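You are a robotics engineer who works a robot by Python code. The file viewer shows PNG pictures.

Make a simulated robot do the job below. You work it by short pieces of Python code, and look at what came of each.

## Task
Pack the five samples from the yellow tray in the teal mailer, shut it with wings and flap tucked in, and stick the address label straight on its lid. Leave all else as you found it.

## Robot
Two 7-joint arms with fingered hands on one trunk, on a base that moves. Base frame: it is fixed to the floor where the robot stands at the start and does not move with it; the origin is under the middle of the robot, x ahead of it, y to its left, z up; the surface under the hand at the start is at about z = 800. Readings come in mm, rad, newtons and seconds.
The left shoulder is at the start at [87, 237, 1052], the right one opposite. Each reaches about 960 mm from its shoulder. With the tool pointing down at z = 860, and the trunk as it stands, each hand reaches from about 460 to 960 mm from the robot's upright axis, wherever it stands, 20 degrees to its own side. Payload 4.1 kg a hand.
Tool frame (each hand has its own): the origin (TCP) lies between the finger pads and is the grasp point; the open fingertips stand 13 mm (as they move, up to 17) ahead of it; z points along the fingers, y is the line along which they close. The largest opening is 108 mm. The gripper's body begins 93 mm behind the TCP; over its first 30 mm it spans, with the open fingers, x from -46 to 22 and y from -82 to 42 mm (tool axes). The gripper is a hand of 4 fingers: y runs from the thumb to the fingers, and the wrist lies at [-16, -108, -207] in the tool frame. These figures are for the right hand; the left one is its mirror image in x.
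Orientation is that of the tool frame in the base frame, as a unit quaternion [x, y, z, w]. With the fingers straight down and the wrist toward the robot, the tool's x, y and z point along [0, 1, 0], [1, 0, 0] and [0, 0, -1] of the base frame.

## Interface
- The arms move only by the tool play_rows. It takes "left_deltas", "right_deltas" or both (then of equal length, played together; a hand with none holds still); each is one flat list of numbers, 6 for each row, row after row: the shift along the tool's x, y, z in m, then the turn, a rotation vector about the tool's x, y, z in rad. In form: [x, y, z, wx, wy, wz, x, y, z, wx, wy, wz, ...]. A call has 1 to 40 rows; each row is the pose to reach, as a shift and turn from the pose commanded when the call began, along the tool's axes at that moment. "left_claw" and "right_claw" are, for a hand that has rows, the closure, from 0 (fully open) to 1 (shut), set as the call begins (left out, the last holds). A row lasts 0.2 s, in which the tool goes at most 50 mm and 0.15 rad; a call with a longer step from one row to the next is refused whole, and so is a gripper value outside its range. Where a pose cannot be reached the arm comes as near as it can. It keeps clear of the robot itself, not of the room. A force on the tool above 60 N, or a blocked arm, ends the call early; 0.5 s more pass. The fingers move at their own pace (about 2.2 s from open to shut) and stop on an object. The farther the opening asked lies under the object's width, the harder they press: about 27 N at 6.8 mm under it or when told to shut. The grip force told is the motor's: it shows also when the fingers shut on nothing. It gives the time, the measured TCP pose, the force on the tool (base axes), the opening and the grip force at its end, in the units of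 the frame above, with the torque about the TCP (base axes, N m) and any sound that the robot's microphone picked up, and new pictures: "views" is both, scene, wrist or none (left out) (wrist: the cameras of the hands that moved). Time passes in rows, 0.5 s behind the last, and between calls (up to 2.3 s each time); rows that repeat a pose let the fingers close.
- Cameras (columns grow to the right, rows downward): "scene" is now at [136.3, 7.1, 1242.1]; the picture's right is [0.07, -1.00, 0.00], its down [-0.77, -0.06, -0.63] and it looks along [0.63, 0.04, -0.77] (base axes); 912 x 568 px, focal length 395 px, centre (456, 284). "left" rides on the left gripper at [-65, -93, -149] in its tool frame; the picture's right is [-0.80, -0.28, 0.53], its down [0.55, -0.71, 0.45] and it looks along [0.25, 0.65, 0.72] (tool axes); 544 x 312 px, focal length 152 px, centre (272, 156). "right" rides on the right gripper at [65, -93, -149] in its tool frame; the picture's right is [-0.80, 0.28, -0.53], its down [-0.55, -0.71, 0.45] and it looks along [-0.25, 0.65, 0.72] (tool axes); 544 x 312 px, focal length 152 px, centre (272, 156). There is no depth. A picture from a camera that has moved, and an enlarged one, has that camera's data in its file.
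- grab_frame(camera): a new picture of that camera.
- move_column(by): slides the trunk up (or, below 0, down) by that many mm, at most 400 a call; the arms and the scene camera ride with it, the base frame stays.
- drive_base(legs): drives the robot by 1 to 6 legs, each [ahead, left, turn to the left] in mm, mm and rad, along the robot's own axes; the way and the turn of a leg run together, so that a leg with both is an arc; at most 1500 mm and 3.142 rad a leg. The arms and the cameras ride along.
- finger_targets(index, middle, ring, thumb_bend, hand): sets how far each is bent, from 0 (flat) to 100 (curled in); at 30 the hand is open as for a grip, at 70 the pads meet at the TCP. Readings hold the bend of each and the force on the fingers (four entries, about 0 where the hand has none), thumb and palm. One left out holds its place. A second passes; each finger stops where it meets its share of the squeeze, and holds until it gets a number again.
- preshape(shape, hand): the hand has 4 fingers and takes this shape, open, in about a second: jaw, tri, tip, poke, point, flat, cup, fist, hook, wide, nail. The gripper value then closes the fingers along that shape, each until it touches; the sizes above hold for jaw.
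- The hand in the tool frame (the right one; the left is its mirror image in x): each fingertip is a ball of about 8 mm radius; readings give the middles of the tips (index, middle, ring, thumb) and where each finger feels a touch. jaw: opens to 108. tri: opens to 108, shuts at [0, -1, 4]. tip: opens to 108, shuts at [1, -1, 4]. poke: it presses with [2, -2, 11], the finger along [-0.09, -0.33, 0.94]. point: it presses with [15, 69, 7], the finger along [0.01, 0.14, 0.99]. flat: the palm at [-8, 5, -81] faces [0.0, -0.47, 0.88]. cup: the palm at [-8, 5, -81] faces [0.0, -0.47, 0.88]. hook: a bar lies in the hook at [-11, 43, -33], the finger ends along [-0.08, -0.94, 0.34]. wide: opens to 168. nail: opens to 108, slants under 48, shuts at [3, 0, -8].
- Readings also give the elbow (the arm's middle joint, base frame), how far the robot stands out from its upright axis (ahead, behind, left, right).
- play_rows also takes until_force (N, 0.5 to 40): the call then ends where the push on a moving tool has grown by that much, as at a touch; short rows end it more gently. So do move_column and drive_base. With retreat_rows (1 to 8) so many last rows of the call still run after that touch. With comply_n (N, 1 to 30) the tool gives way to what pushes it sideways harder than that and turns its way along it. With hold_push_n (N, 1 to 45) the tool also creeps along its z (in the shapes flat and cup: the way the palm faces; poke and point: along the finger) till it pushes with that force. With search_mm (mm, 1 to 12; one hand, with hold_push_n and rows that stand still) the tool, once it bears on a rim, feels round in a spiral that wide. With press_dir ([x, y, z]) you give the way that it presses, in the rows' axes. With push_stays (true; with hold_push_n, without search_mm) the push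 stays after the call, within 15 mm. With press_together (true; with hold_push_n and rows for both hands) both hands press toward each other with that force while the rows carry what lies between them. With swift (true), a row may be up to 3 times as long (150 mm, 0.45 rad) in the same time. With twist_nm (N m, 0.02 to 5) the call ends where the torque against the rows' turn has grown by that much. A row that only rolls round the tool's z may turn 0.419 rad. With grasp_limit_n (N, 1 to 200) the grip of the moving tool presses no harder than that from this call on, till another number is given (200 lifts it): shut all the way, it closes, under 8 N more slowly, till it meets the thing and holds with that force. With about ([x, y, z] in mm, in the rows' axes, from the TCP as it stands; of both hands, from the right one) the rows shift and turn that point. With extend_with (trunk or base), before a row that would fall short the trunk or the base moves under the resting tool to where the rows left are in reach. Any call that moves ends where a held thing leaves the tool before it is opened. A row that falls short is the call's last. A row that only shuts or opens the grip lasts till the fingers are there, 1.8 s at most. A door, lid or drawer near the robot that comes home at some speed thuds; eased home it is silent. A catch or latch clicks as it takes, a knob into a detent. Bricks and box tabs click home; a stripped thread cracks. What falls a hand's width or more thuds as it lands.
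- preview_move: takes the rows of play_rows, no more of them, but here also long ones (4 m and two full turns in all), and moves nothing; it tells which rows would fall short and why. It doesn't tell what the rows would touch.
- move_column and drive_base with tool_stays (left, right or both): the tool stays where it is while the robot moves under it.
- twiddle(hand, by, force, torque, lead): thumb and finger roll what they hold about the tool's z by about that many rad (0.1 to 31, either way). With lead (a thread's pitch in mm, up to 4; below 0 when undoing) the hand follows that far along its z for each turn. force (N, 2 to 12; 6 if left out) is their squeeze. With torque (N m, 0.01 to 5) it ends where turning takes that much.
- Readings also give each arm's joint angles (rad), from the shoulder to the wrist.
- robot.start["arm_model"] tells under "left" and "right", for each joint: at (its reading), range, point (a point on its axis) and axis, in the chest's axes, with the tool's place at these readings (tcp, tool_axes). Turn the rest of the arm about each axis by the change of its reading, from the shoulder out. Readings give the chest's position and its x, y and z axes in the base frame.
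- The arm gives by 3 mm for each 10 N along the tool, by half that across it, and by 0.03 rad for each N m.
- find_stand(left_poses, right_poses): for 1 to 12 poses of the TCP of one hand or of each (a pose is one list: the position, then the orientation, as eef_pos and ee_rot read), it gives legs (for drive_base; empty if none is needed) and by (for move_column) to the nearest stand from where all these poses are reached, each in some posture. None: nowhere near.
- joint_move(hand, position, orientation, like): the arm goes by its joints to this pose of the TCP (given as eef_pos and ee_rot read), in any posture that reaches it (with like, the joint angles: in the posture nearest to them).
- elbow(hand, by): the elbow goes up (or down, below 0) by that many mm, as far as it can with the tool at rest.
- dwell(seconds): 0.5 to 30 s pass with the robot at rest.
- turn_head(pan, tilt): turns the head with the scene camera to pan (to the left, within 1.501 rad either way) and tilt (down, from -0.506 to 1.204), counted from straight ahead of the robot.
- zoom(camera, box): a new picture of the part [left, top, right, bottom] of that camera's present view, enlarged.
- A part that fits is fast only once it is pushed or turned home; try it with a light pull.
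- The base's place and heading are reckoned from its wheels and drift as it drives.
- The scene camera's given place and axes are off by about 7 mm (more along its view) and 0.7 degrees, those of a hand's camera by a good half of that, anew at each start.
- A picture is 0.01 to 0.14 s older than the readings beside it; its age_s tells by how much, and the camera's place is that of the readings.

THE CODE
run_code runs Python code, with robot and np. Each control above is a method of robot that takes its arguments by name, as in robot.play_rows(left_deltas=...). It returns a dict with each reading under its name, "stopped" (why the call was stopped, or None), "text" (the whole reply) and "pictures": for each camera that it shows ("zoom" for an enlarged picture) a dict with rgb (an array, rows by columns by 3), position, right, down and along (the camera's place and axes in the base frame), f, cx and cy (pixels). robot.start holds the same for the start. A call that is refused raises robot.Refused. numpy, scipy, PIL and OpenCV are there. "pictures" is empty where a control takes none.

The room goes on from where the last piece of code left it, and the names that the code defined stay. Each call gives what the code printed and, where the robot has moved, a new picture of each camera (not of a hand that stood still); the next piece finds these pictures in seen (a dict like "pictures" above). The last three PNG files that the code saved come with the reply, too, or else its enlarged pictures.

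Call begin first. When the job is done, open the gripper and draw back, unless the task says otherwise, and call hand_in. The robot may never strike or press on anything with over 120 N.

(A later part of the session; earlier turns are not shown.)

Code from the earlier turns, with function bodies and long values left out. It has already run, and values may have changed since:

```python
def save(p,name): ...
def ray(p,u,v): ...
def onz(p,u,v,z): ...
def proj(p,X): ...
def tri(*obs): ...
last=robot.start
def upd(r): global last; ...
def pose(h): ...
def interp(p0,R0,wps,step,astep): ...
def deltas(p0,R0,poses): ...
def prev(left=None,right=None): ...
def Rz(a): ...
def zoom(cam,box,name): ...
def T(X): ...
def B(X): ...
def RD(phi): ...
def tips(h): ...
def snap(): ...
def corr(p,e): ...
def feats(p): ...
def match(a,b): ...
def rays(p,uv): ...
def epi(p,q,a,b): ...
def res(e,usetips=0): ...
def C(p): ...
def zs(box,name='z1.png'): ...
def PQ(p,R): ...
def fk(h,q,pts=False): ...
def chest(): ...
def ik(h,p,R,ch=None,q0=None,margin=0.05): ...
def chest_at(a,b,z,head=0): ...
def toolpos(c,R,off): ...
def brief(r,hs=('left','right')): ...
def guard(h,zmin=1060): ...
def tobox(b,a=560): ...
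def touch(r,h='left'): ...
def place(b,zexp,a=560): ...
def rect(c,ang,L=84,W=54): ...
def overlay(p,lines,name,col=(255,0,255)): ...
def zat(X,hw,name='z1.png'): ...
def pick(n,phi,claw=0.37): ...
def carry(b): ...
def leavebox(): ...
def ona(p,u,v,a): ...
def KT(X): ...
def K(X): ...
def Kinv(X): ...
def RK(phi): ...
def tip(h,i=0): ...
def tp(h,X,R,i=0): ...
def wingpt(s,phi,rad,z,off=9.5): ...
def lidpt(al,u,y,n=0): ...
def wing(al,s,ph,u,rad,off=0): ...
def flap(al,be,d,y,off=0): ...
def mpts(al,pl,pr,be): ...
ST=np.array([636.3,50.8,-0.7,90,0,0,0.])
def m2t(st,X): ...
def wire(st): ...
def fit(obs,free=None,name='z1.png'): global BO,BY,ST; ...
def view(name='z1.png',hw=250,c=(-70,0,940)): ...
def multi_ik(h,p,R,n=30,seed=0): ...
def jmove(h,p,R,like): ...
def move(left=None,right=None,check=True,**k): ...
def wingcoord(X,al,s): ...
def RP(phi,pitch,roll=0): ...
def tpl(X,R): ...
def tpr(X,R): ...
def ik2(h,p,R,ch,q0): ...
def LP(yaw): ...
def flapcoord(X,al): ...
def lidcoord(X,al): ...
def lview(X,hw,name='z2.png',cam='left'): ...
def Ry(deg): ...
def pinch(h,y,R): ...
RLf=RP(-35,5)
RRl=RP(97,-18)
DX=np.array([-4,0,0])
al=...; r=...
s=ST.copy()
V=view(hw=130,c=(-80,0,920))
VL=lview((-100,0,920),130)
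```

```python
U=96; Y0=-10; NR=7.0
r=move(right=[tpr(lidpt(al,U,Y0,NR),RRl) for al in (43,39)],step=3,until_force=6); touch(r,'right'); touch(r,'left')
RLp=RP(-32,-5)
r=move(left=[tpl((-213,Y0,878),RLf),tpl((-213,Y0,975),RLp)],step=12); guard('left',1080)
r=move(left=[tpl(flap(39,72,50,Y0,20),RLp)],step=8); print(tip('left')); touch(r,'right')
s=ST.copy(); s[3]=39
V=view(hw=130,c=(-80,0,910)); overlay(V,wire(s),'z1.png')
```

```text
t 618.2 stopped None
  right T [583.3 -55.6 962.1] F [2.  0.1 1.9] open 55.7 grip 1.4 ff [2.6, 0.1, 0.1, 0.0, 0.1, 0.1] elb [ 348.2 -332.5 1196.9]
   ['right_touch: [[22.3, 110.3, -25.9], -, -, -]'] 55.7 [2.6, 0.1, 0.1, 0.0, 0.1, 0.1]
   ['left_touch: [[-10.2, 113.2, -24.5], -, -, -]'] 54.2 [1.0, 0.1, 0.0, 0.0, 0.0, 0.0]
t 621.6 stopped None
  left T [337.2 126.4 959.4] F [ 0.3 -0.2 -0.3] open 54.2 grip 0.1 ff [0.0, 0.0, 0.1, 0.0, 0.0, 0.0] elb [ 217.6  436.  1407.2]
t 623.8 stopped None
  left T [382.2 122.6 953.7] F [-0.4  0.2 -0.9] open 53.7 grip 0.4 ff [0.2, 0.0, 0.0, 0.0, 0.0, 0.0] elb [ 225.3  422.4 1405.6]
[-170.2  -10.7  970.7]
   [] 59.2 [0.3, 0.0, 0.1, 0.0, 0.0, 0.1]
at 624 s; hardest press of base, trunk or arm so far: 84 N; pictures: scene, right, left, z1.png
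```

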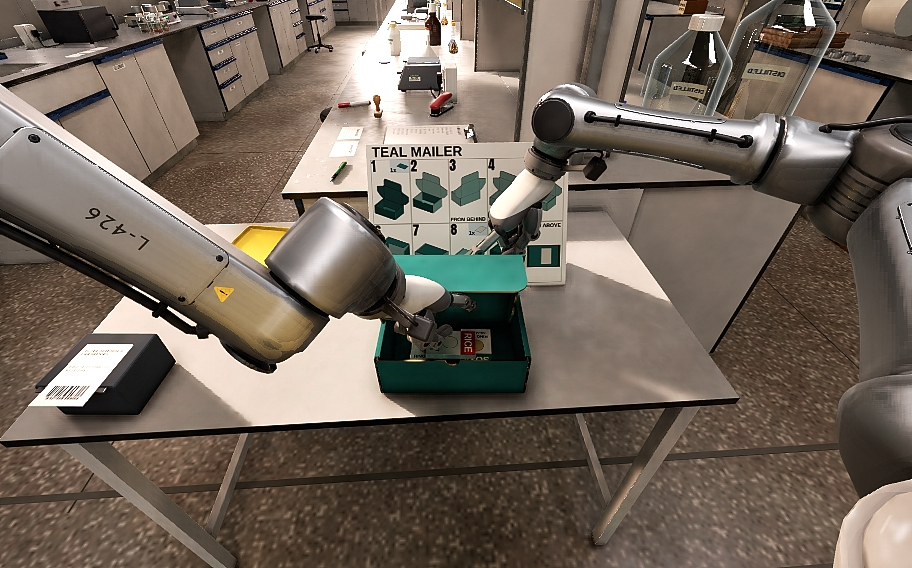

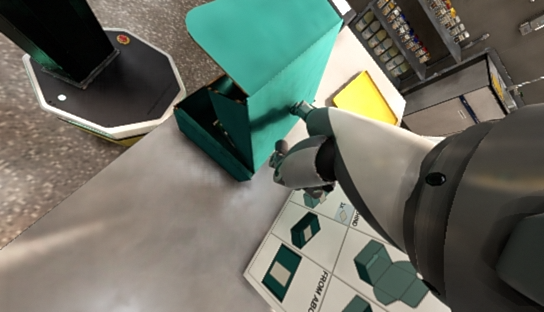

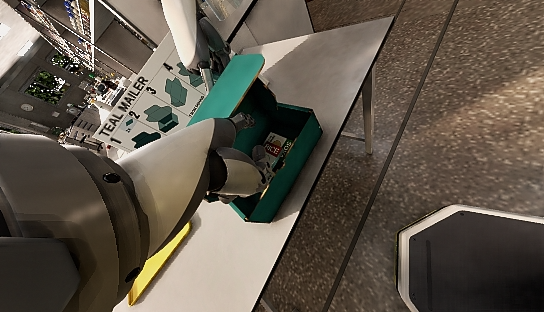

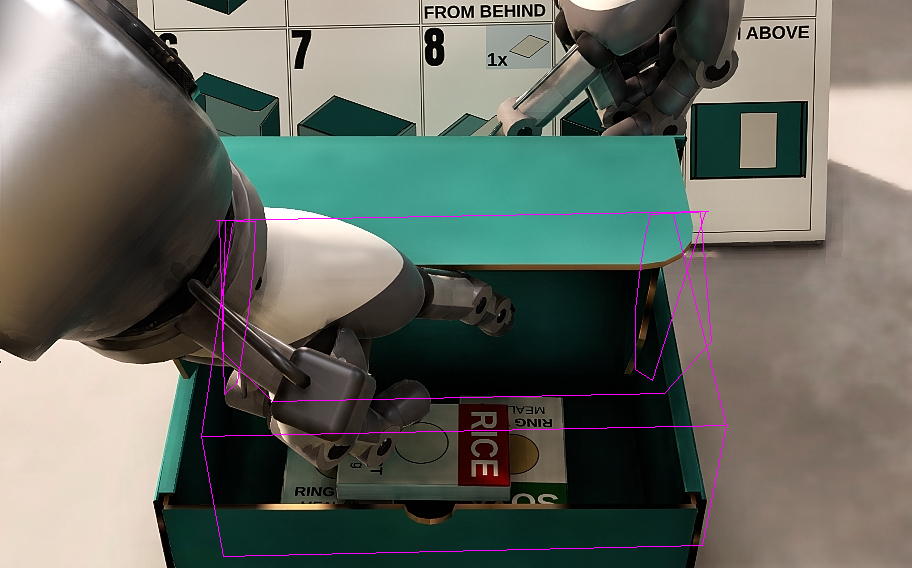

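```python
tr=tip('right'); tl=tip('left')
r=move(right=[tpr(tr+[75,0,15],RRl)],step=10)
r=move(left=[tpl(tl+[-25,25,-15],RLp),tpl(tl+[-60,120,-15],RP(-42,-5))],step=12); guard('left',1080)
V=view(hw=150,c=(-110,0,910))
```

```text
t 625.9 stopped None
  right T [657.5 -53.9 982.3] F [0.4 0.4 0.2] open 54.2 grip 0.0 ff [0.0, 0.0, 0.0, 0.0, 0.1, 0.0] elb [ 382.  -275.9 1194.4]
t 629.3 stopped None
  left T [340.6 258.1 937.4] F [-0.2  0.6 -0.4] open 54.1 grip 0.1 ff [0.0, 0.0, 0.0, 0.0, 0.0, 0.0] elb [ 167.4  559.7 1381.5]
at 629 s; hardest press of base, trunk or arm so far: 84 N; pictures: scene, right, left, z1.png
```

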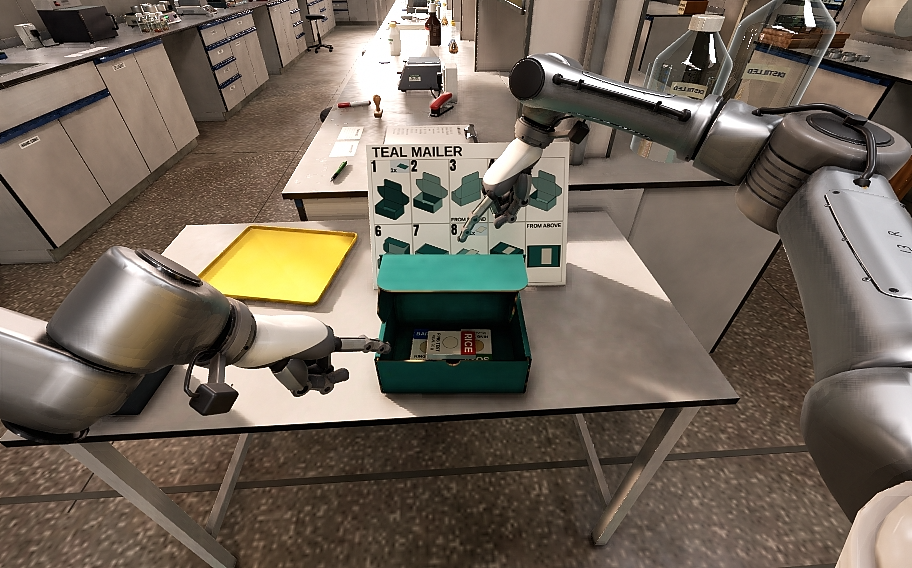

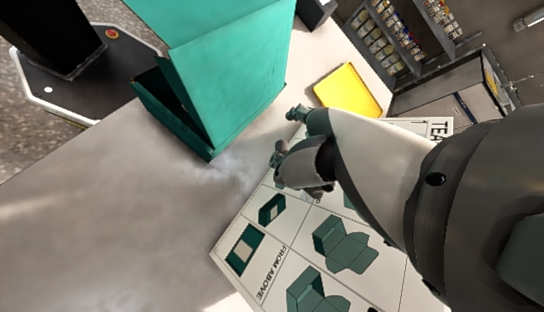

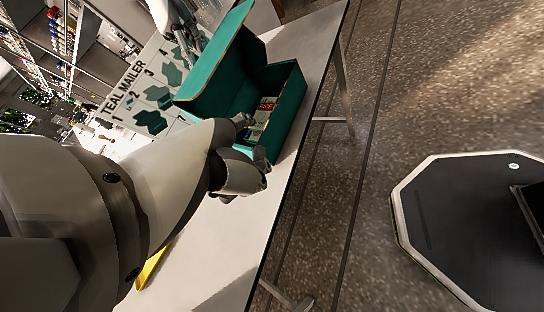

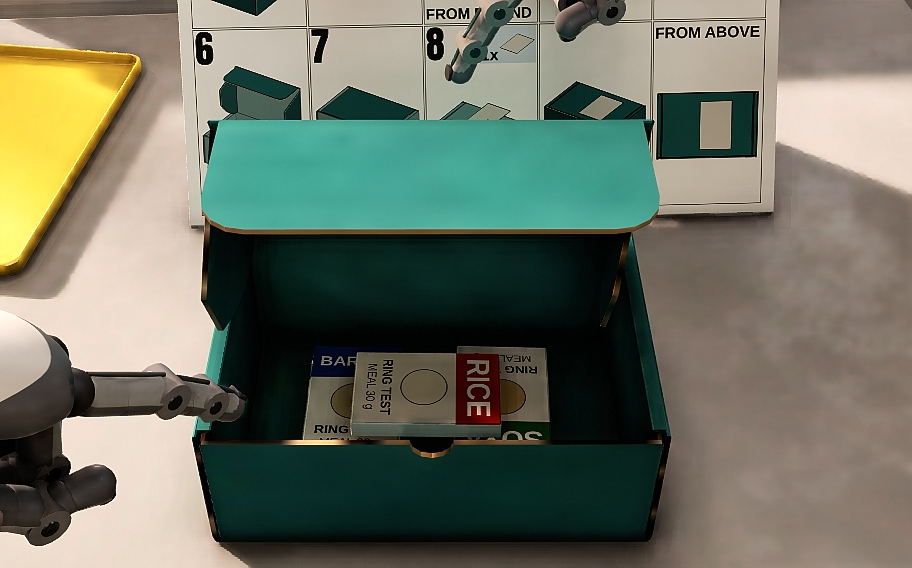

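```python
ST[3]=66
fit([(V,dict(bFL=(216,542),bFR=(650,541),tFL=(193,438),tFR=(671,436),nL=(410,441),nR=(454,441),lidL=(208,121),lidR=(654,121),fL=(248,232),fR=(616,232),wLtip=(204,299),wLlow=(219,329),wRtip=(619,281),wRlow=(603,326)))],name=None)
RLf=RP(-45,0)
r=move(left=[tpl((-185,30,920),RLf),tpl((-180,0,862),RLf)],step=12); guard('left',1080); print(tip('left'))
tr=tip('right'); r=move(right=[tpr(tr+[20,0,10],RRl)],step=10)
r=move(left=[tpl((-166+38,0,862),RLf)],step=4,until_force=4); print(tip('left'))
r=move(left=[tpl((-150,0,864),RLf),tpl((-175,20,900),RLf),tpl((-175,110,985),RLf)],step=12); guard('left',1080)
V=view(hw=150,c=(-60,0,920))
```

```text
state a,b,yaw,lid,wL,wR,flap [589.8  69.4  -4.1  63.6  87.2 102.4  67.6] res [-0.3  1.4  0.5  0.4 -0.2  1.2  0.7  0.7  0.5 -2.   0.3 -2.1  1.2 -1.5 -1.3 -2.4 -1.6  0.7  1.  -0.3 -0.4 -0.8  0.4  0.1 -1.1  4.7  0.3 -1.1]
t 632.2 stopped None
  left T [351.9 170.7 834.3] F [ 0.4  0.3 -0.5] open 54.1 grip 0.1 ff [0.0, 0.1, 0.0, 0.0, 0.1, 0.0] elb [ 255.5  537.9 1242.5]
[-180.4    1.8  859.9]
t 633.2 stopped None
  right T [677.3 -55.1 994.7] F [0.1 0.4 0.1] open 54.2 grip 0.1 ff [0.0, 0.0, 0.0, 0.1, 0.0, 0.0] elb [ 390.5 -257.3 1197.7]
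t 636.3 stopped None
  left T [404.5 166.9 835.6] F [ 0.2  0.8 -0.2] open 56.5 grip 0.0 ff [0.0, 0.0, 0.0, 0.1, 0.0, 0.0] elb [ 259.6  514.7 1250.8]
[-128.7   -3.5  864.9]
t 640.5 stopped None
  left T [363.5 278.6 956.3] F [0.6 0.6 0.9] open 54.0 grip 0.0 ff [0.0, 0.1, 0.1, 0.0, 0.1, 0.1] elb [ 146.5  585.9 1379.9]
at 641 s; hardest press of base, trunk or arm so far: 84 N; pictures: scene, right, left, z1.png
```

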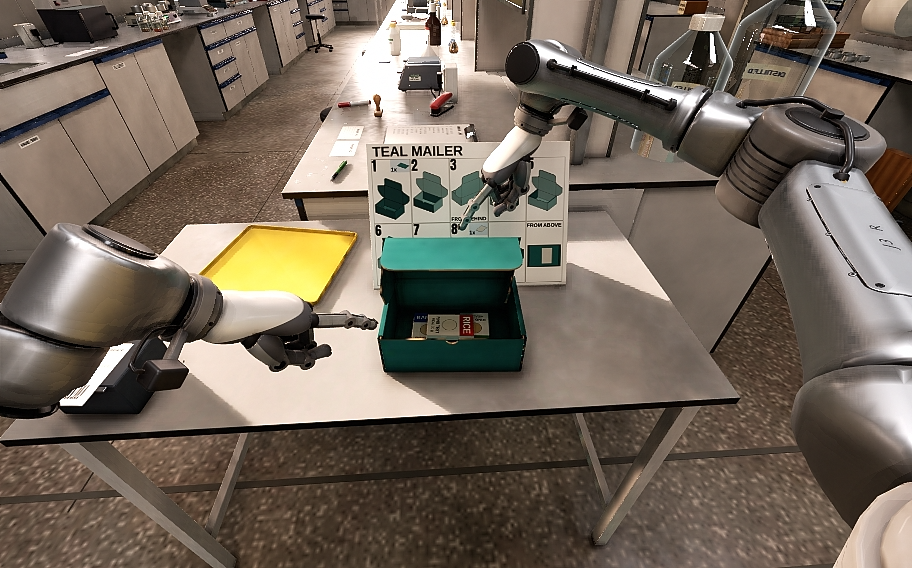

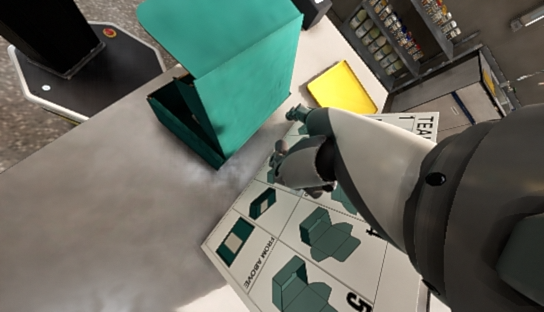

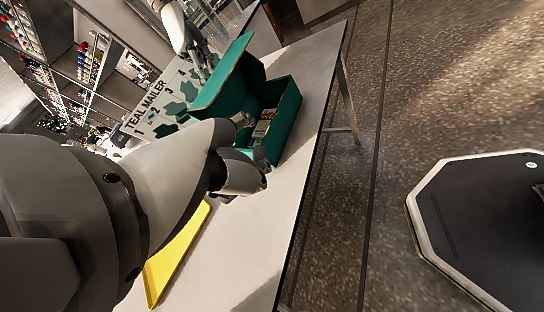

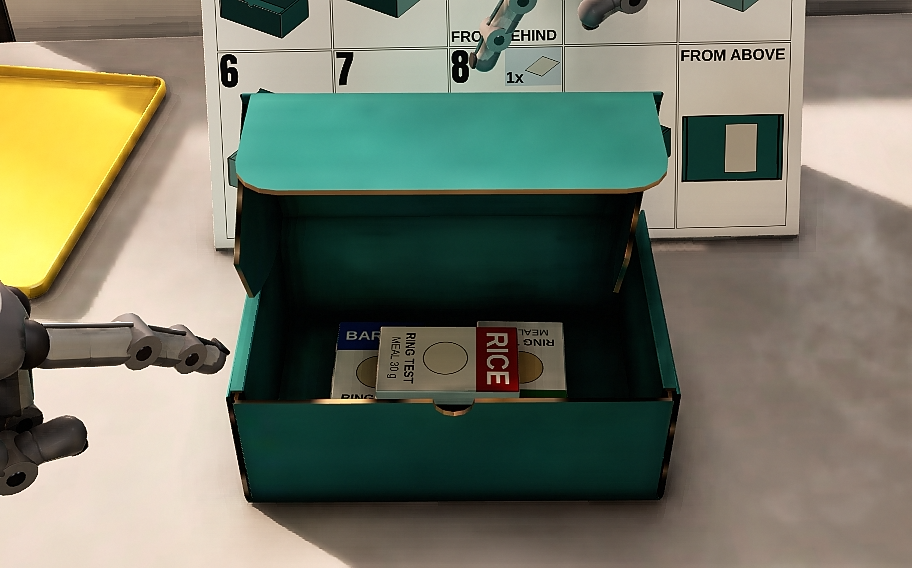

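```python
fit([(V,dict(bFL=(247,501),bFR=(661,498),tFL=(227,398),tFR=(681,396),nL=(433,401),nR=(474,401),lidL=(241,94),lidR=(663,92),fL=(279,192),fR=(626,191),wLtip=(236,264),wLlow=(250,295),wRtip=(631,248),wRlow=(615,291)))],name=None)
IL=np.array([-12.9,103.5,-26.6]); IR=np.array([12.7,104.5,-26.6])
U=76; D=48; Y0=0; RRl=RP(95,-18)
def RLq(al,be): return RP(-35,-20+20*np.clip((be-al)/80,0,1))
a0,b0=ST[3],ST[6]
r=move(left=[tpl((-200,90,1060),RLq(a0,b0)),tpl(flap(a0,b0,D,Y0,40),RLq(a0,b0))],step=18); guard('left',1080)
r=move(left=[tpl(flap(a0,b0,D,Y0,13),RLq(a0,b0))],step=6); print(tip('left'))
r=move(right=[tpr(lidpt(a0,U,Y0,30),RRl),tpr(lidpt(a0,U,Y0,13),RRl)],step=8); print(tip('right'))
def both(path,n=4,nr=7.5,nl=8.0,**k):
    P=[]
    for (a1,b1),(a2,b2) in zip(path[:-1],path[1:]):
        for i in range(1,n+1): P.append((a1+(a2-a1)*i/n,b1+(b2-b1)*i/n))
    r=move(left=[tpl(flap(a,b,D,Y0,nl),RLq(a,b)) for a,b in P],right=[tpr(lidpt(a,U,Y0,nr),RRl) for a,b in P],step=15,until_force=8,quiet=True)
    print(r['stopped'],'ff',r['left_finger forces'][0],r['right_finger forces'][0],'R',lidcoord(tip('right'),P[-1][0]),'L',flapcoord(tip('left'),P[-1][0]),'elb',r['left_elbow'][2],r['right_elbow'][2]); return r
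r=both([(a0,b0),(56,77),(48,88)])
s=ST.copy(); s[3]=48; s[6]=88
V=view(hw=130,c=(-80,0,910)); overlay(V,wire(s),'z1.png')
```

```text
state a,b,yaw,lid,wL,wR,flap [632.7  68.8  -3.9  63.7  86.9 102.4  66.9] res [-0.   1.8  0.6  1.3 -0.5  1.1  0.3  0.1  0.2 -2.3  0.5 -2.5  0.8 -1.2 -1.2 -1.5 -1.3  0.5  1.2 -0.2 -0.2 -1.2  0.3  0.5 -1.3  3.3  0.7 -0.3]
t 644.0 stopped None
  left T [ 442.9  153.4 1070.1] F [-0.2  0.3 -0.2] open 54.0 grip 0.0 ff [0.1, 0.1, 0.1, 0.0, 0.0, 0.0] elb [ 192.4  397.2 1452.2]
t 645.5 stopped None
  left T [ 442.6  153.7 1041.9] F [-1.2 -0.6 -0.4] open 54.0 grip 0.0 ff [0.0, 0.0, 0.0, 0.0, 0.0, 0.0] elb [ 198.9  386.2 1447.3]
[-115.6   -0.9 1033.5]
t 647.9 stopped None
  right T [624.4 -38.5 969.2] F [-0.5  0.3  0. ] open 54.2 grip 0.0 ff [0.0, 0.1, 0.0, 0.0, 0.0, 0.0] elb [ 372.1 -293.5 1192. ]
[-22.7  -3.  962.3]
None ff 3.0 2.0 R [74.2 -0.3  6.7] L [37.4 87.3 -3.6] elb 1466.7 1191.3
at 652 s; hardest press of base, trunk or arm so far: 84 N; pictures: scene, right, left, z1.png
```

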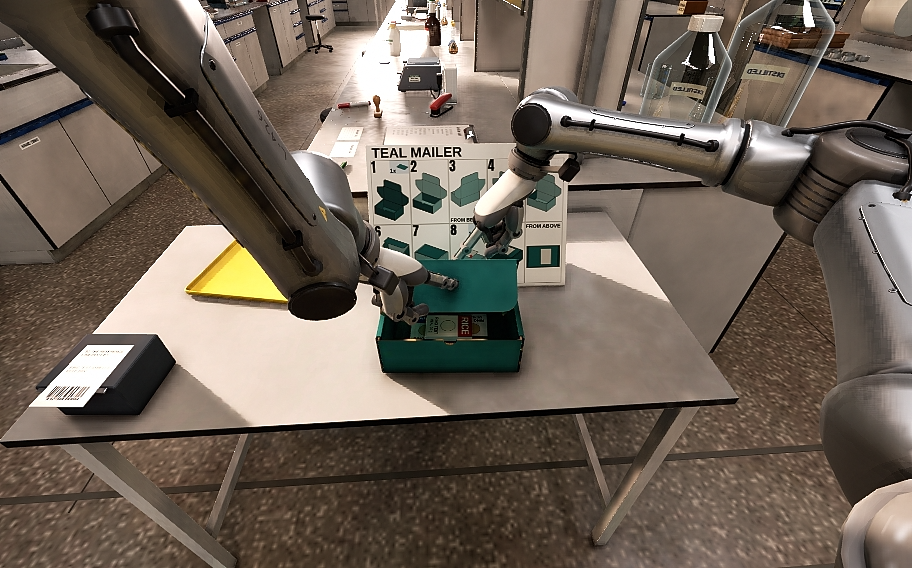

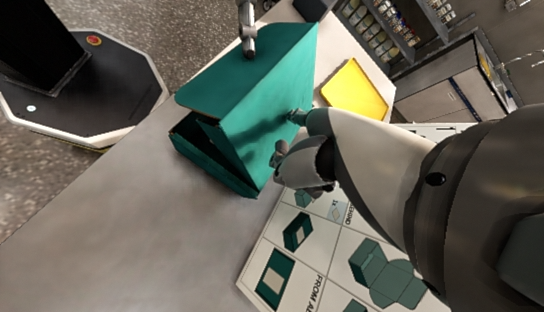

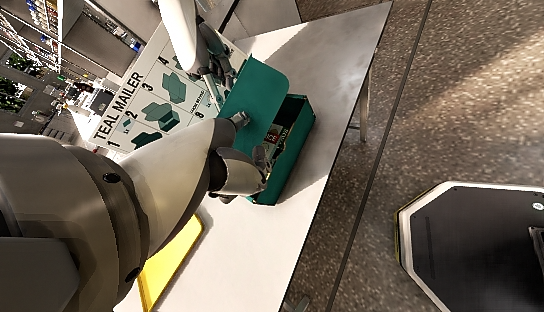

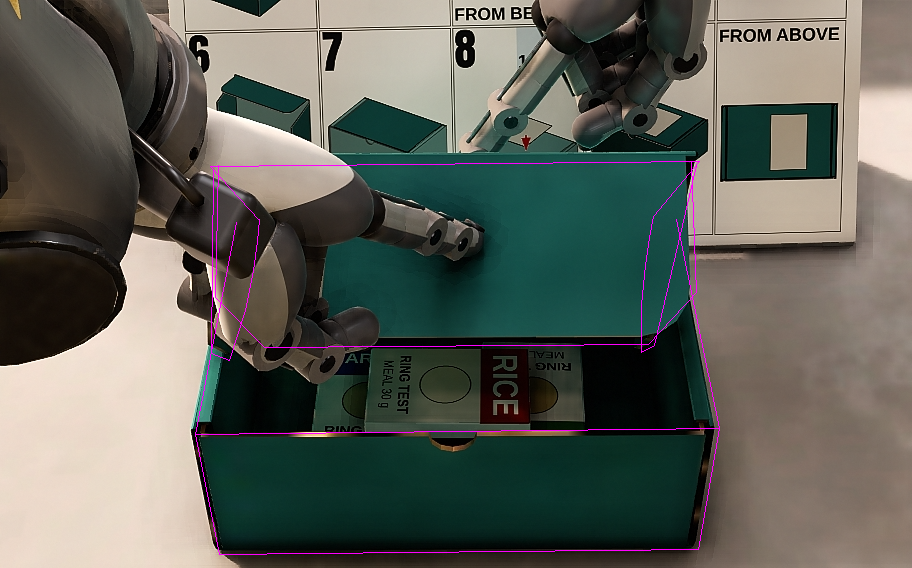

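```python
D=55
r=both([(48,88),(42,99),(37,110)],nr=6.5)
s=ST.copy(); s[3]=38; s[6]=110
V=view(hw=110,c=(-100,0,900)); overlay(V,wire(s),'z1.png')
VR=lview((-110,0,900),110,cam='right'); overlay(VR,wire(s),'z2.png')
```

```text
Traceback (most recent call last):
  File "code104", line 3, in <module>
    r=both([(48,88),(42,99),(37,110)],nr=6.5)
  File "code103", line 14, in both
    r=move(left=[tpl(flap(a,b,D,Y0,nl),RLq(a,b)) for a,b in P],right=[tpr(lidpt(a,U,Y0,nr),RRl) for a,b in P],step=15,until_force=8,quiet=True)
  File "code59", line 11, in move
    if 'fall short' in t: raise RuntimeError(t)
                          ^^^^^^^^^^^^^^^^^^^^^
RuntimeError: left hand would fall short: row 2, 3, 4, 5, 6, 7, 8 (row 2: the arm would meet the robot's body; short by 8.0 mm and 0.017 rad; another posture of the arm reaches the last pose; with extend_with the robot looks for a place from which the rows are in reach)
left fingertips at the last pose, as now bent (base frame): [[495.0, -98.0, 935.0], [451.0, 14.0, 964.0], [464.0, 24.0, 972.0], [454.0, -33.0, 932.0]]
right fingertips at the last pose, as now bent (base frame): [[569.0, -128.0, 939.0], [559.0, -228.0, 1002.0], [574.0, -232.0, 1014.0], [549.0, -190.0, 963.0]]
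at 652 s; hardest press of base, trunk or arm so far: 84 N; pictures: scene
```

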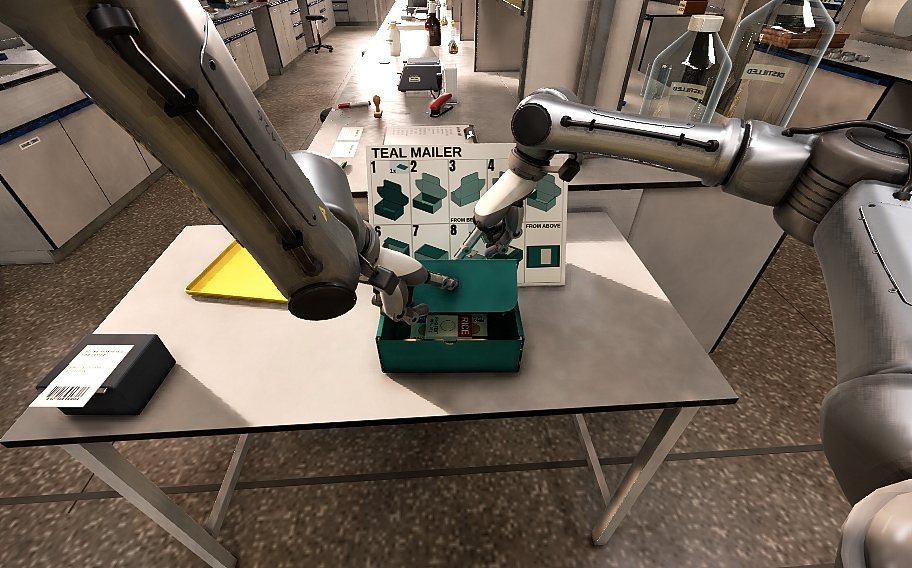

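```python
r=upd(robot.elbow(hand='left',by=-200)); brief(r); print(r['left_joint angles'])
r=both([(48,88),(42,99),(37,110)],nr=6.5)
s=ST.copy(); s[3]=38; s[6]=110
V=view(hw=110,c=(-100,0,900)); overlay(V,wire(s),'z1.png')
VR=lview((-110,0,900),110,cam='right'); overlay(VR,wire(s),'z2.png')
```

```text
t 652.6 stopped None
  left T [415.3 154.4 970. ] F [-1.3  0.8  1.7] open 52.9 grip 1.2 ff [2.8, 0.0, 0.1, 0.0, 0.1, 0.1] elb [ 164.   257.4 1466.7]
  right T [602.2 -33.9 955.5] F [-0.  -0.2  0.3] open 57.6 grip 0.1 ff [0.0, 0.0, 0.1, 0.0, 0.1, 0.1] elb [ 365.6 -307.2 1187.9]
  # left hand out of reach, approached as far as the arm can: row 1
[2.602, 0.208, -2.464, 2.094, 2.121, 0.147, 0.719]
Traceback (most recent call last):
  File "code105", line 3, in <module>
    r=both([(48,88),(42,99),(37,110)],nr=6.5)
  File "code103", line 14, in both
    r=move(left=[tpl(flap(a,b,D,Y0,nl),RLq(a,b)) for a,b in P],right=[tpr(lidpt(a,U,Y0,nr),RRl) for a,b in P],step=15,until_force=8,quiet=True)
  File "code59", line 11, in move
    if 'fall short' in t: raise RuntimeError(t)
                          ^^^^^^^^^^^^^^^^^^^^^
RuntimeError: left hand would fall short: row 2, 3, 4, 5, 6, 7, 8 (row 2: the arm would meet the robot's body; short by 8.0 mm and 0.017 rad; another posture of the arm reaches the last pose; with extend_with the robot looks for a place from which the rows are in reach)
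left fingertips at the last pose, as now bent (base frame): [[490.0, -92.0, 925.0], [451.0, 14.0, 962.0], [464.0, 24.0, 970.0], [454.0, -33.0, 931.0]]
right fingertips at the last pose, as now bent (base frame): [[567.0, -127.0, 940.0], [558.0, -229.0, 1001.0], [572.0, -233.0, 1013.0], [548.0, -191.0, 962.0]]
at 653 s; hardest press of base, trunk or arm so far: 84 N; pictures: scene, left
```

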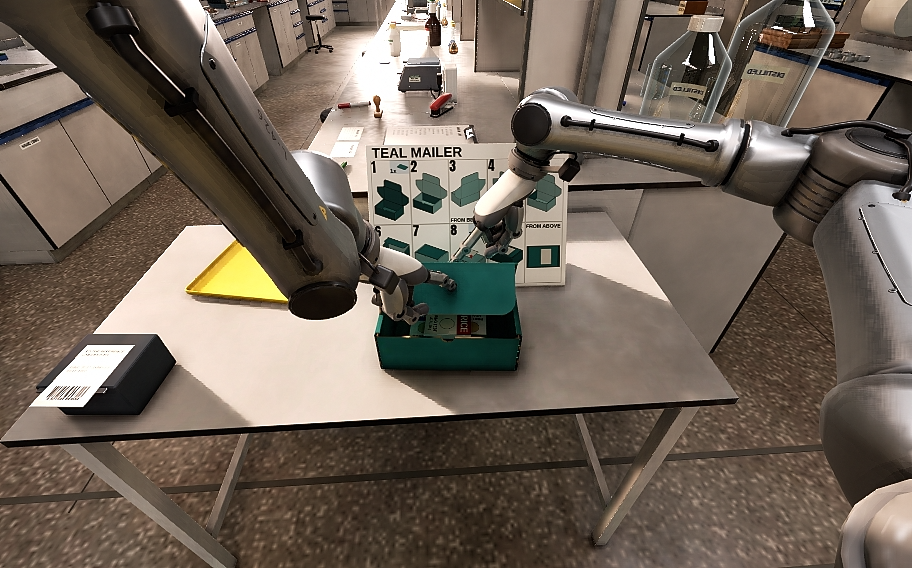

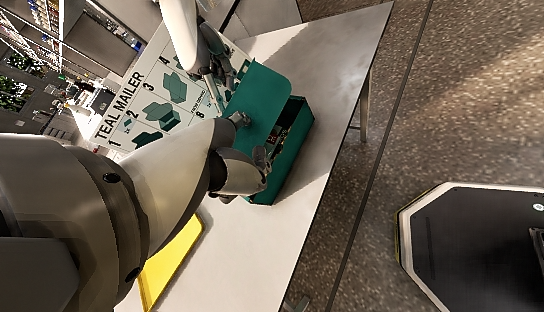

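```python
D=46
r=both([(48,88),(56,76),(65,62)],nr=9,nl=10)
r=move(left=[tpl(flap(65,62,D,Y0,45),RLq(65,62)),tpl((-190,130,1080),RP(-35,-15)),tpl((-170,220,1080),RP(-30,-5))],step=18); print(r['left_joint angles'])
ch=chest()
for X,R in [tpl((-170,220,1080),RP(-25,-5)),tpl(flap(64,67,D,0,10),RP(-25,-18)),tpl(flap(48,88,D,0,10),RP(-25,-10)),tpl(flap(27,112,D,0,10),RP(-25,0))]:
    print(ik2('left',X,R,ch,np.array([1.5,1.0,-1.3,2.0,1.0,-1.2,1.3])))
```

```text
None ff 0.0 0.0 R [77.4  3.  10.5] L [43.  63.6  1.5] elb 1433.7 1197.6
t 660.8 stopped None
  left T [ 398.   368.3 1061.7] F [-0.3 -0.6  0.5] open 54.1 grip 0.0 ff [0.0, 0.0, 0.0, 0.0, 0.0, 0.0] elb [  66.1  602.6 1425.3]
[2.34, 1.164, -2.204, 2.262, 1.737, -0.487, 0.545]
(array([ 1.1,  1. , -0.6,  2.3,  1.4, -1.5,  0.7]), np.float64(0.04442952787840954), np.float64(0.2112636479762684), array([ 141.3,  669.9, 1125.9]))
(array([ 1.5,  0.4, -1. ,  1.9,  1.3, -1.7,  0.9]), np.float64(0.019002903979666173), np.float64(0.305672973891139), array([ 291.3,  474.5, 1151.8]))
(array([ 1.4,  0.5, -1.2,  2.1,  1.1, -1.5,  1.1]), np.float64(0.0008916506167638064), np.float64(0.3469783291497106), array([ 272.2,  517.8, 1128.2]))
(array([ 1.4,  0.6, -1.5,  2.2,  0.7, -1.2,  1.4]), np.float64(0.018503870561627406), np.float64(0.2755460570899473), array([ 259.5,  542.1, 1128. ]))
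at 661 s; hardest press of base, trunk or arm so far: 84 N; pictures: scene, right, left
```

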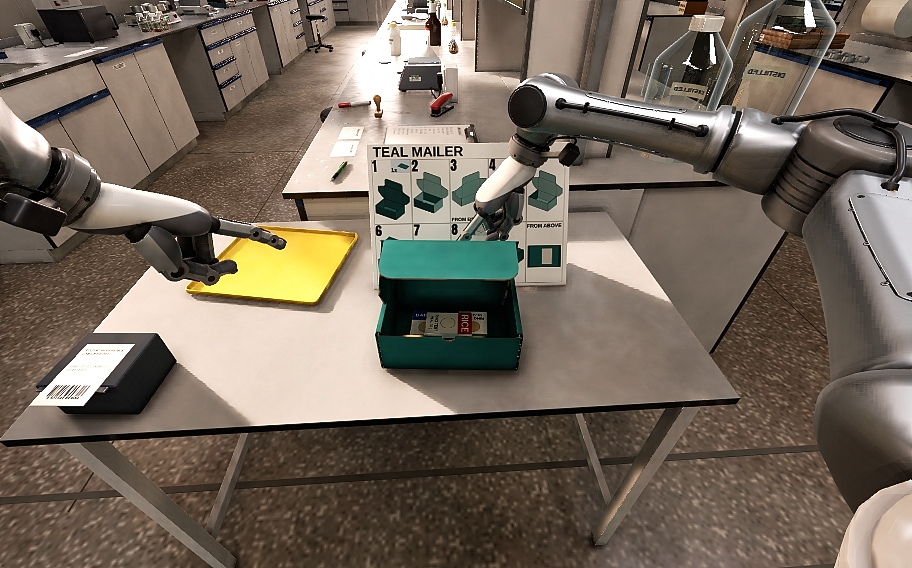

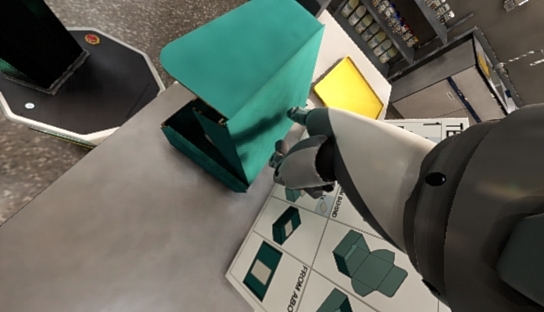

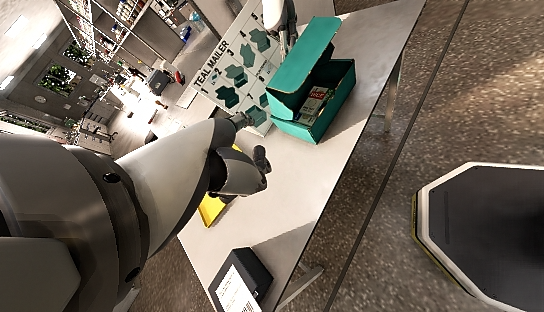

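```python
r=upd(robot.elbow(hand='left',by=-230)); brief(r,['left']); print(r['left_joint angles'])
V=view(hw=150,c=(-60,0,920))
```

```text
t 662.8 stopped None
  left T [ 398.5  368.4 1061.8] F [-0.7 -0.9 -0.1] open 54.1 grip 0.1 ff [0.0, 0.1, 0.0, 0.0, 0.1, 0.0] elb [ 115.9  687.2 1193. ]
[1.309, 1.15, -0.89, 2.265, 1.491, -1.285, 0.588]
at 663 s; hardest press of base, trunk or arm so far: 84 N; pictures: scene, z1.png
```

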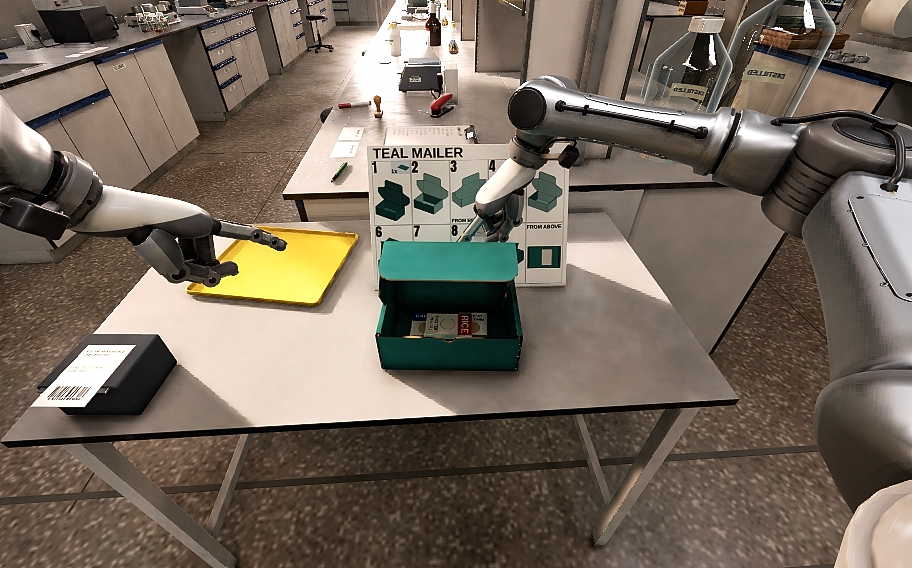

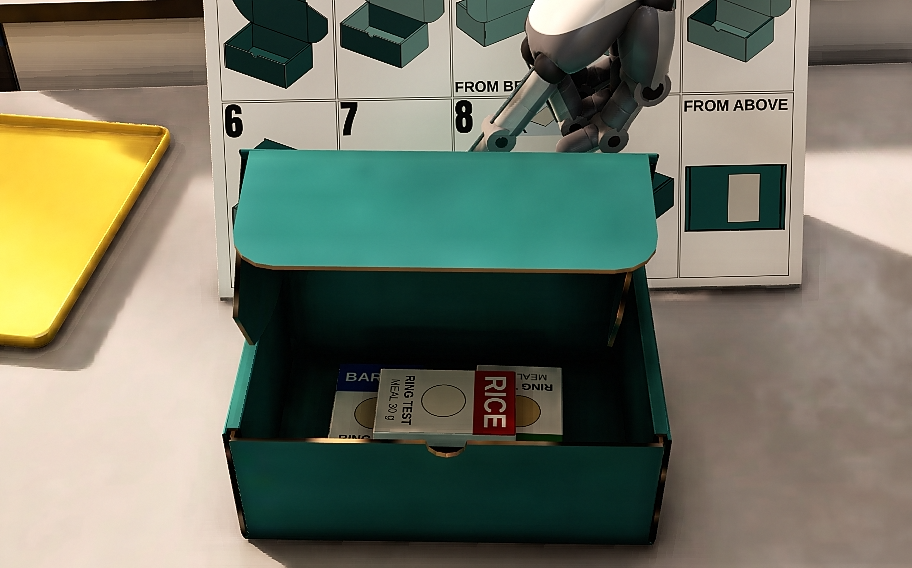

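```python
fit([(V,dict(bFL=(244,540),bFR=(654,545),tFL=(222,436),tFR=(672,443),nL=(426,443),nR=(467,444),lidL=(240,150),lidR=(658,155),fL=(275,268),fR=(620,273),wLtip=(233,315),wLlow=(248,345),wRtip=(626,306),wRlow=(610,346)))],name=None)
def band(h,lo=1090,hi=1260):
    z=last[h+'_elbow'][2]
    if z<lo or z>hi:
        r=upd(robot.elbow(hand=h,by=(lo+hi)/2-z)); print('elbow',h,z,'->',T(r[h+'_elbow']))
def RLq(al,be): return RP(-25,-20+17*np.clip((be-al)/80,0,1))
a0,b0=ST[3],ST[6]; D=53
r=move(left=[tpl((-170,110,1075),RLq(a0,b0)),tpl(flap(a0,b0,D,Y0,40),RLq(a0,b0))],step=18); band('left')
r=move(left=[tpl(flap(a0,b0,D,Y0,13),RLq(a0,b0))],step=6); print(tip('left')); band('left')
r=move(right=[tpr(lidpt(a0,U,Y0,12),RRl)],step=5); print(tip('right'))
PP=[(56,78),(48,88),(42,99),(37,110),(32,113),(26,113)]
prev(left=[tpl(flap(a,b,D,Y0,8),RLq(a,b)) for a,b in PP],right=[tpr(lidpt(a,U,Y0,7),RRl) for a,b in PP])
```

```text
state a,b,yaw,lid,wL,wR,flap [637.9  70.2  -5.3  61.   86.4 102.   73.8] res [-0.1  1.4  0.5  1.   0.2  1.5  0.8  0.2  0.5 -2.   0.6 -2.3  0.9 -1.4 -0.6 -2.3 -0.6  0.5 -1.1 -0.5 -0.4 -0.1  0.4 -0.2 -1.7  4.2  1.  -0.4]
t 666.1 stopped None
  left T [ 416.8  149.7 1052. ] F [ 0.4 -0.6  0.1] open 54.1 grip 0.1 ff [0.0, 0.1, 0.0, 0.0, 0.1, 0.0] elb [ 276.5  506.5 1216.3]
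t 667.5 stopped None
  left T [ 425.6  146.3 1026.4] F [ 0.   0.9 -0.1] open 54.1 grip 0.1 ff [0.0, 0.0, 0.0, 0.0, 0.0, 0.0] elb [ 278.2  500.1 1199.1]
[-125.9   -0.  1022. ]
t 668.0 stopped None
  right T [625.6 -34.  966.6] F [-0.1  1.1 -0.7] open 56.6 grip 0.1 ff [0.0, 0.1, 0.0, 0.0, 0.1, 0.0] elb [ 377.3 -292.7 1200. ]
[-27.4   2.8 961.2]
every row is in reach
left fingertips at the last pose, as now bent (base frame): [[493.0, -90.0, 902.0], [440.0, 9.0, 941.0], [451.0, 20.0, 949.0], [450.0, -37.0, 909.0]]
right fingertips at the last pose, as now bent (base frame): [[565.0, -124.0, 930.0], [555.0, -226.0, 991.0], [570.0, -230.0, 1003.0], [545.0, -188.0, 952.0]]
at 668 s; hardest press of base, trunk or arm so far: 84 N; pictures: scene, left
```

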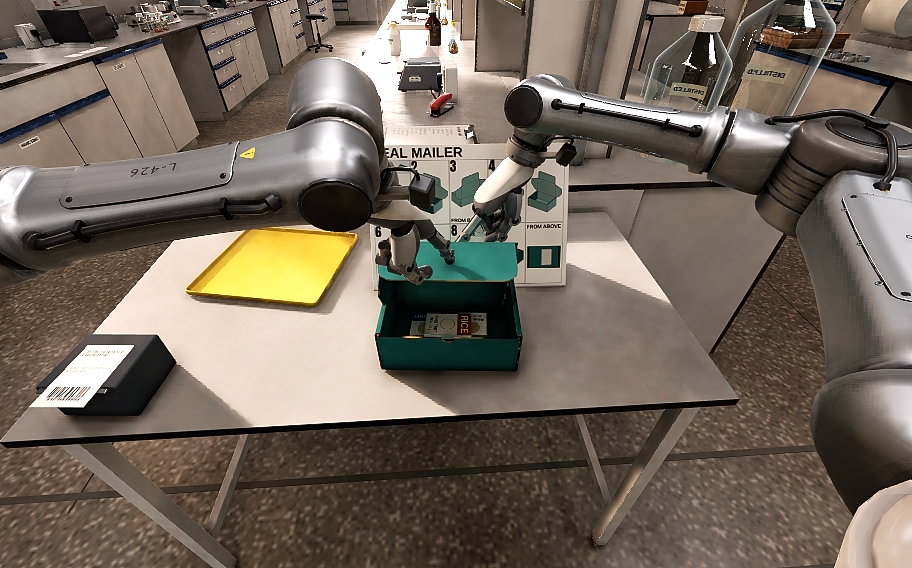

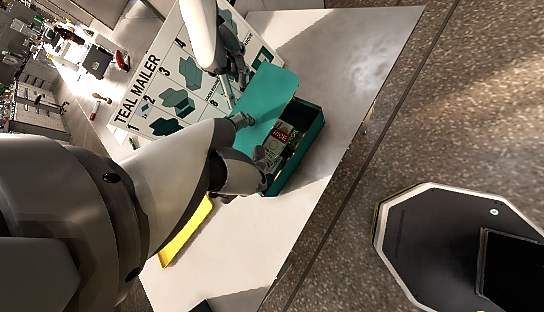

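```python
r=both([(a0,b0),(55,79),(48,88)],nr=7)
r=both([(48,88),(42,99),(37,110)],nr=6.5)
s=ST.copy(); s[3]=38; s[6]=110
V=view(hw=110,c=(-100,0,900)); overlay(V,wire(s),'z1.png')
VR=lview((-110,0,900),110,cam='right'); overlay(VR,wire(s),'z2.png')
```

```text
None ff 1.6 0.0 R [77.8 -2.7  7.4] L [56.9 88.9  0.5] elb 1153.9 1192.4
None ff 2.2 0.5 R [74.6  8.8 14.9] L [ 52.2 112.4  -6.4] elb 1102.7 1189.6
at 675 s; hardest press of base, trunk or arm so far: 84 N; pictures: scene, right, left, z1.png, z2.png
```

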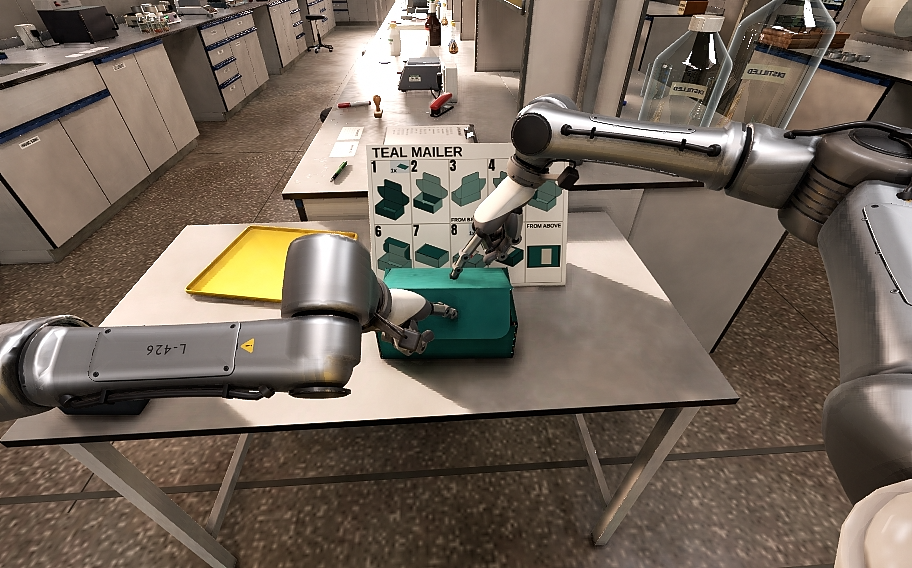

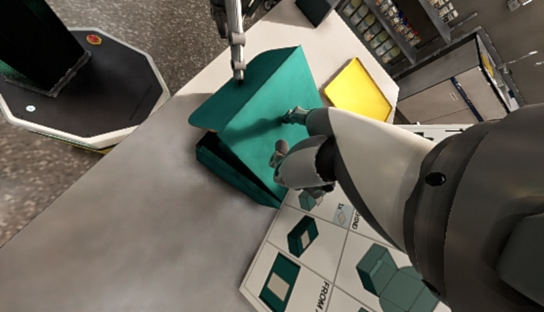

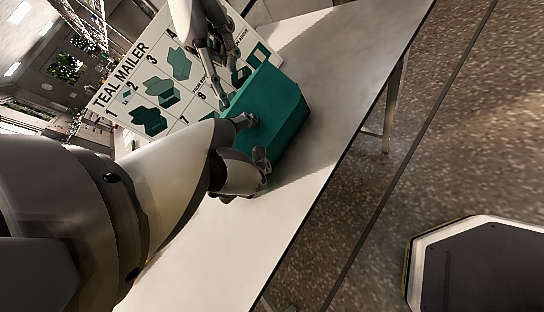

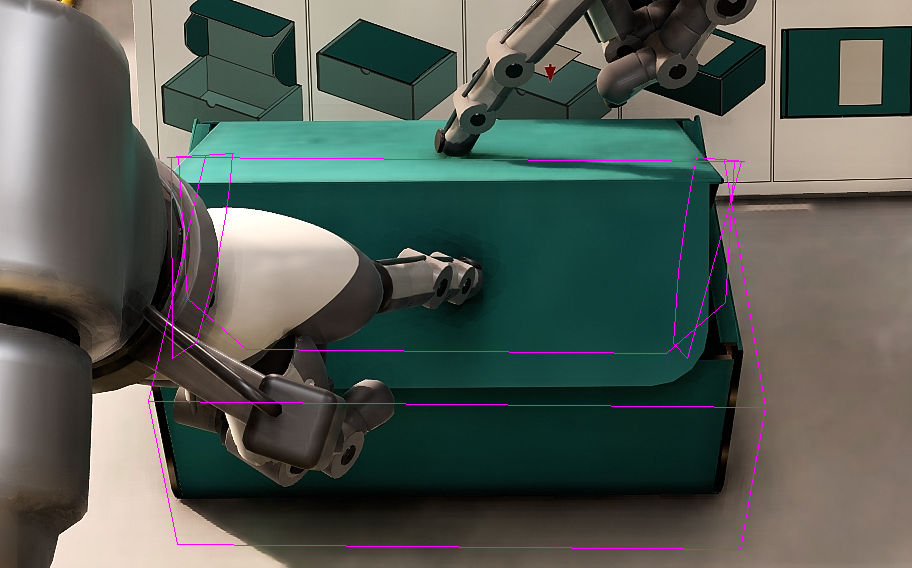

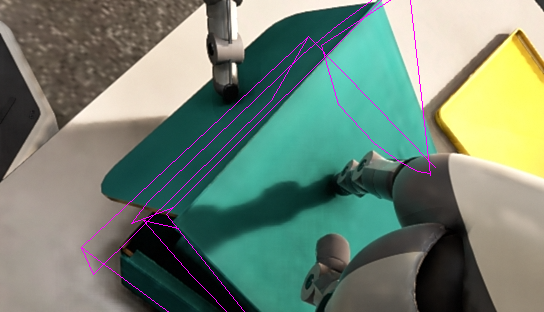

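```python
ST[0]+=28; ST[3]=27; ST[6]=82
fit([(V,dict(bFL=(176,497),bFR=(720,494),tFR=(743,350),tBL=(192,121),tBR=(700,118),lidL=(167,181),lidR=(724,182),fR=(655,385)))],name='z1.png')
overlay(VR,wire(ST),'z2.png')
print(lidcoord(tip('right'),ST[3]),flapcoord(tip('left'),ST[3]),tip('left'),flap(ST[3],ST[6],80,0))
```

```text
state a,b,yaw,lid,wL,wR,flap [666.9  75.9  -4.   28.   86.4 102.   81.4] res [-0.2 -0.1  0.4 -0.6  0.3  0.2  1.3  0.6  0.   0.6 -0.4  0.8 -1.3 -0.8  0.1 -0. ]
[96.4  2.2 13.2] [ 46.6  75.8 -10.9] [-171.2  -10.9  930.4] [-180.6    0.   894.3]
at 675 s; hardest press of base, trunk or arm so far: 84 N; pictures: z1.png, z2.png
```

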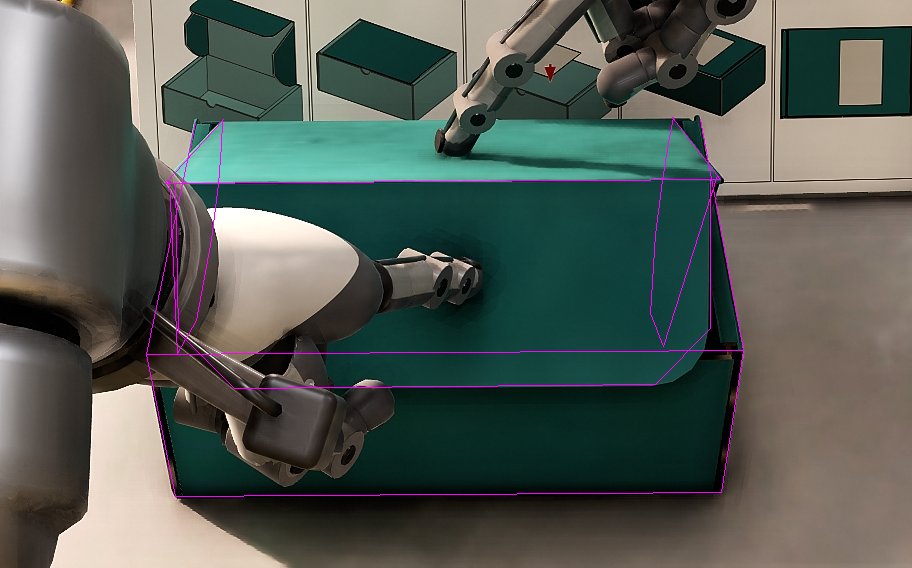

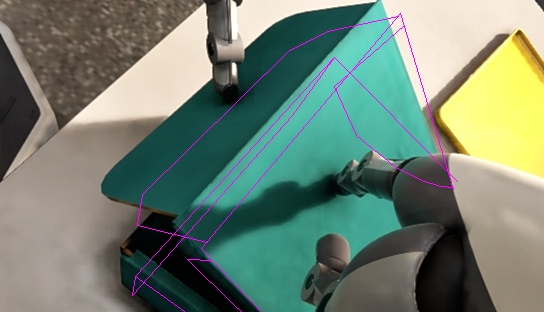

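```python
print(proj(VR,tips('left')[0]),proj(VR,tips('right')[0]),proj(VR,tips('right')[3]),VR['f'],VR['cx'],VR['cy'],T(VR['position']))
print(proj(V,tips('left')[0]),proj(V,tips('right')[0]))
print(T(tri((V,743,350),(VR,122,250))[0]),tri((V,743,350),(VR,122,250))[1],T(tri((V,724,182),(VR,175,215))[0]))
print(KT((-154,-121,886)),KT(lidpt(28,150.5,-107.3)))
```

```text
[242.3  98.8] [379.8 180.2] [344.6 267.2] 375.7 309.1 274.7 [ 529.4  -74.7 1118.8]
[472.5 302.5] [439.9 124.8]
[492.2 -29.  899.8] [0.8, 0.8] [511.3 -19.7 970. ]
[504.8 -34.1 886. ] [526.8 -21.9 958.7]
at 675 s; hardest press of base, trunk or arm so far: 84 N; pictures: none, as the robot has not moved
```

```python
tr=tip('right')
r=move(right=[tpr(tr+[40,0,25],RRl),tpr((15,0,985),RP(90,-35))],step=12)
r=move(left=[tpl(flap(a,b,48,-5,o),RLq(a,b)) for a,b,o in ((36,78,11),(46,75,12),(56,72,14),(60,70,30))],step=6); band('left')
r=move(left=[tpl((-215,50,1050),RLq(60,70))],step=15); band('left')
RRb=RP(90,-45)
r=move(right=[tpr((22,0,940),RRb)],step=12); band('right')
r=move(right=[tpr((22,0,866),RRb)],step=8,until_force=3); assert not r['stopped']; print(tip('right'))
r=move(right=[tpr((10-38,0,866),RRb)],step=4,until_force=4); touch(r,'right'); print(tip('right'))
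V=view(hw=140,c=(-100,0,910))
```

```text
t 677.7 stopped None
  right T [ 686.1  -25.1 1024.1] F [ 0.4 -0.1 -0.3] open 54.2 grip 0.1 ff [0.1, 0.0, 0.0, 0.1, 0.0, 0.0] elb [ 413.2 -184.8 1228.6]
t 683.5 stopped None
  left T [ 450.8  143.1 1045.7] F [-0.3  0.2 -0.9] open 54.2 grip 0.0 ff [0.0, 0.0, 0.0, 0.0, 0.0, 0.1] elb [ 281.2  485.9 1209.3]
t 685.4 stopped None
  left T [ 369.5  204.8 1058.2] F [-0.   0.3  0.6] open 54.2 grip 0.1 ff [0.0, 0.1, 0.0, 0.0, 0.0, 0.1] elb [ 243.8  558.3 1225. ]
t 686.5 stopped None
  right T [695.4 -20.3 993.2] F [-0.2 -0.3  0.4] open 54.2 grip 0.1 ff [0.0, 0.1, 0.0, 0.0, 0.0, 0.1] elb [ 421.8 -137.9 1209.9]
t 690.0 stopped None
  right T [694.8 -20.  923.1] F [-0.1 -0.3 -0.3] open 54.2 grip 0.0 ff [0.0, 0.0, 0.0, 0.0, 0.0, 0.0] elb [ 424.5 -138.  1177.2]
[ 22.6  -1.7 868.5]
t 693.1 stopped None
  right T [644.6 -15.3 921.4] F [-0.5 -0.2 -0.3] open 56.2 grip 0.3 ff [0.9, 0.0, 0.0, 0.0, 0.0, 0.0] elb [ 415.5 -186.5 1178.7]
   ['right_touch: [[18.2, 92.2, -45.4], -, -, -]'] 56.2 [0.9, 0.0, 0.0, 0.0, 0.0, 0.0]
[-26.8   2.9 866.1]
at 693 s; hardest press of base, trunk or arm so far: 84 N; pictures: scene, right, left, z1.png
```

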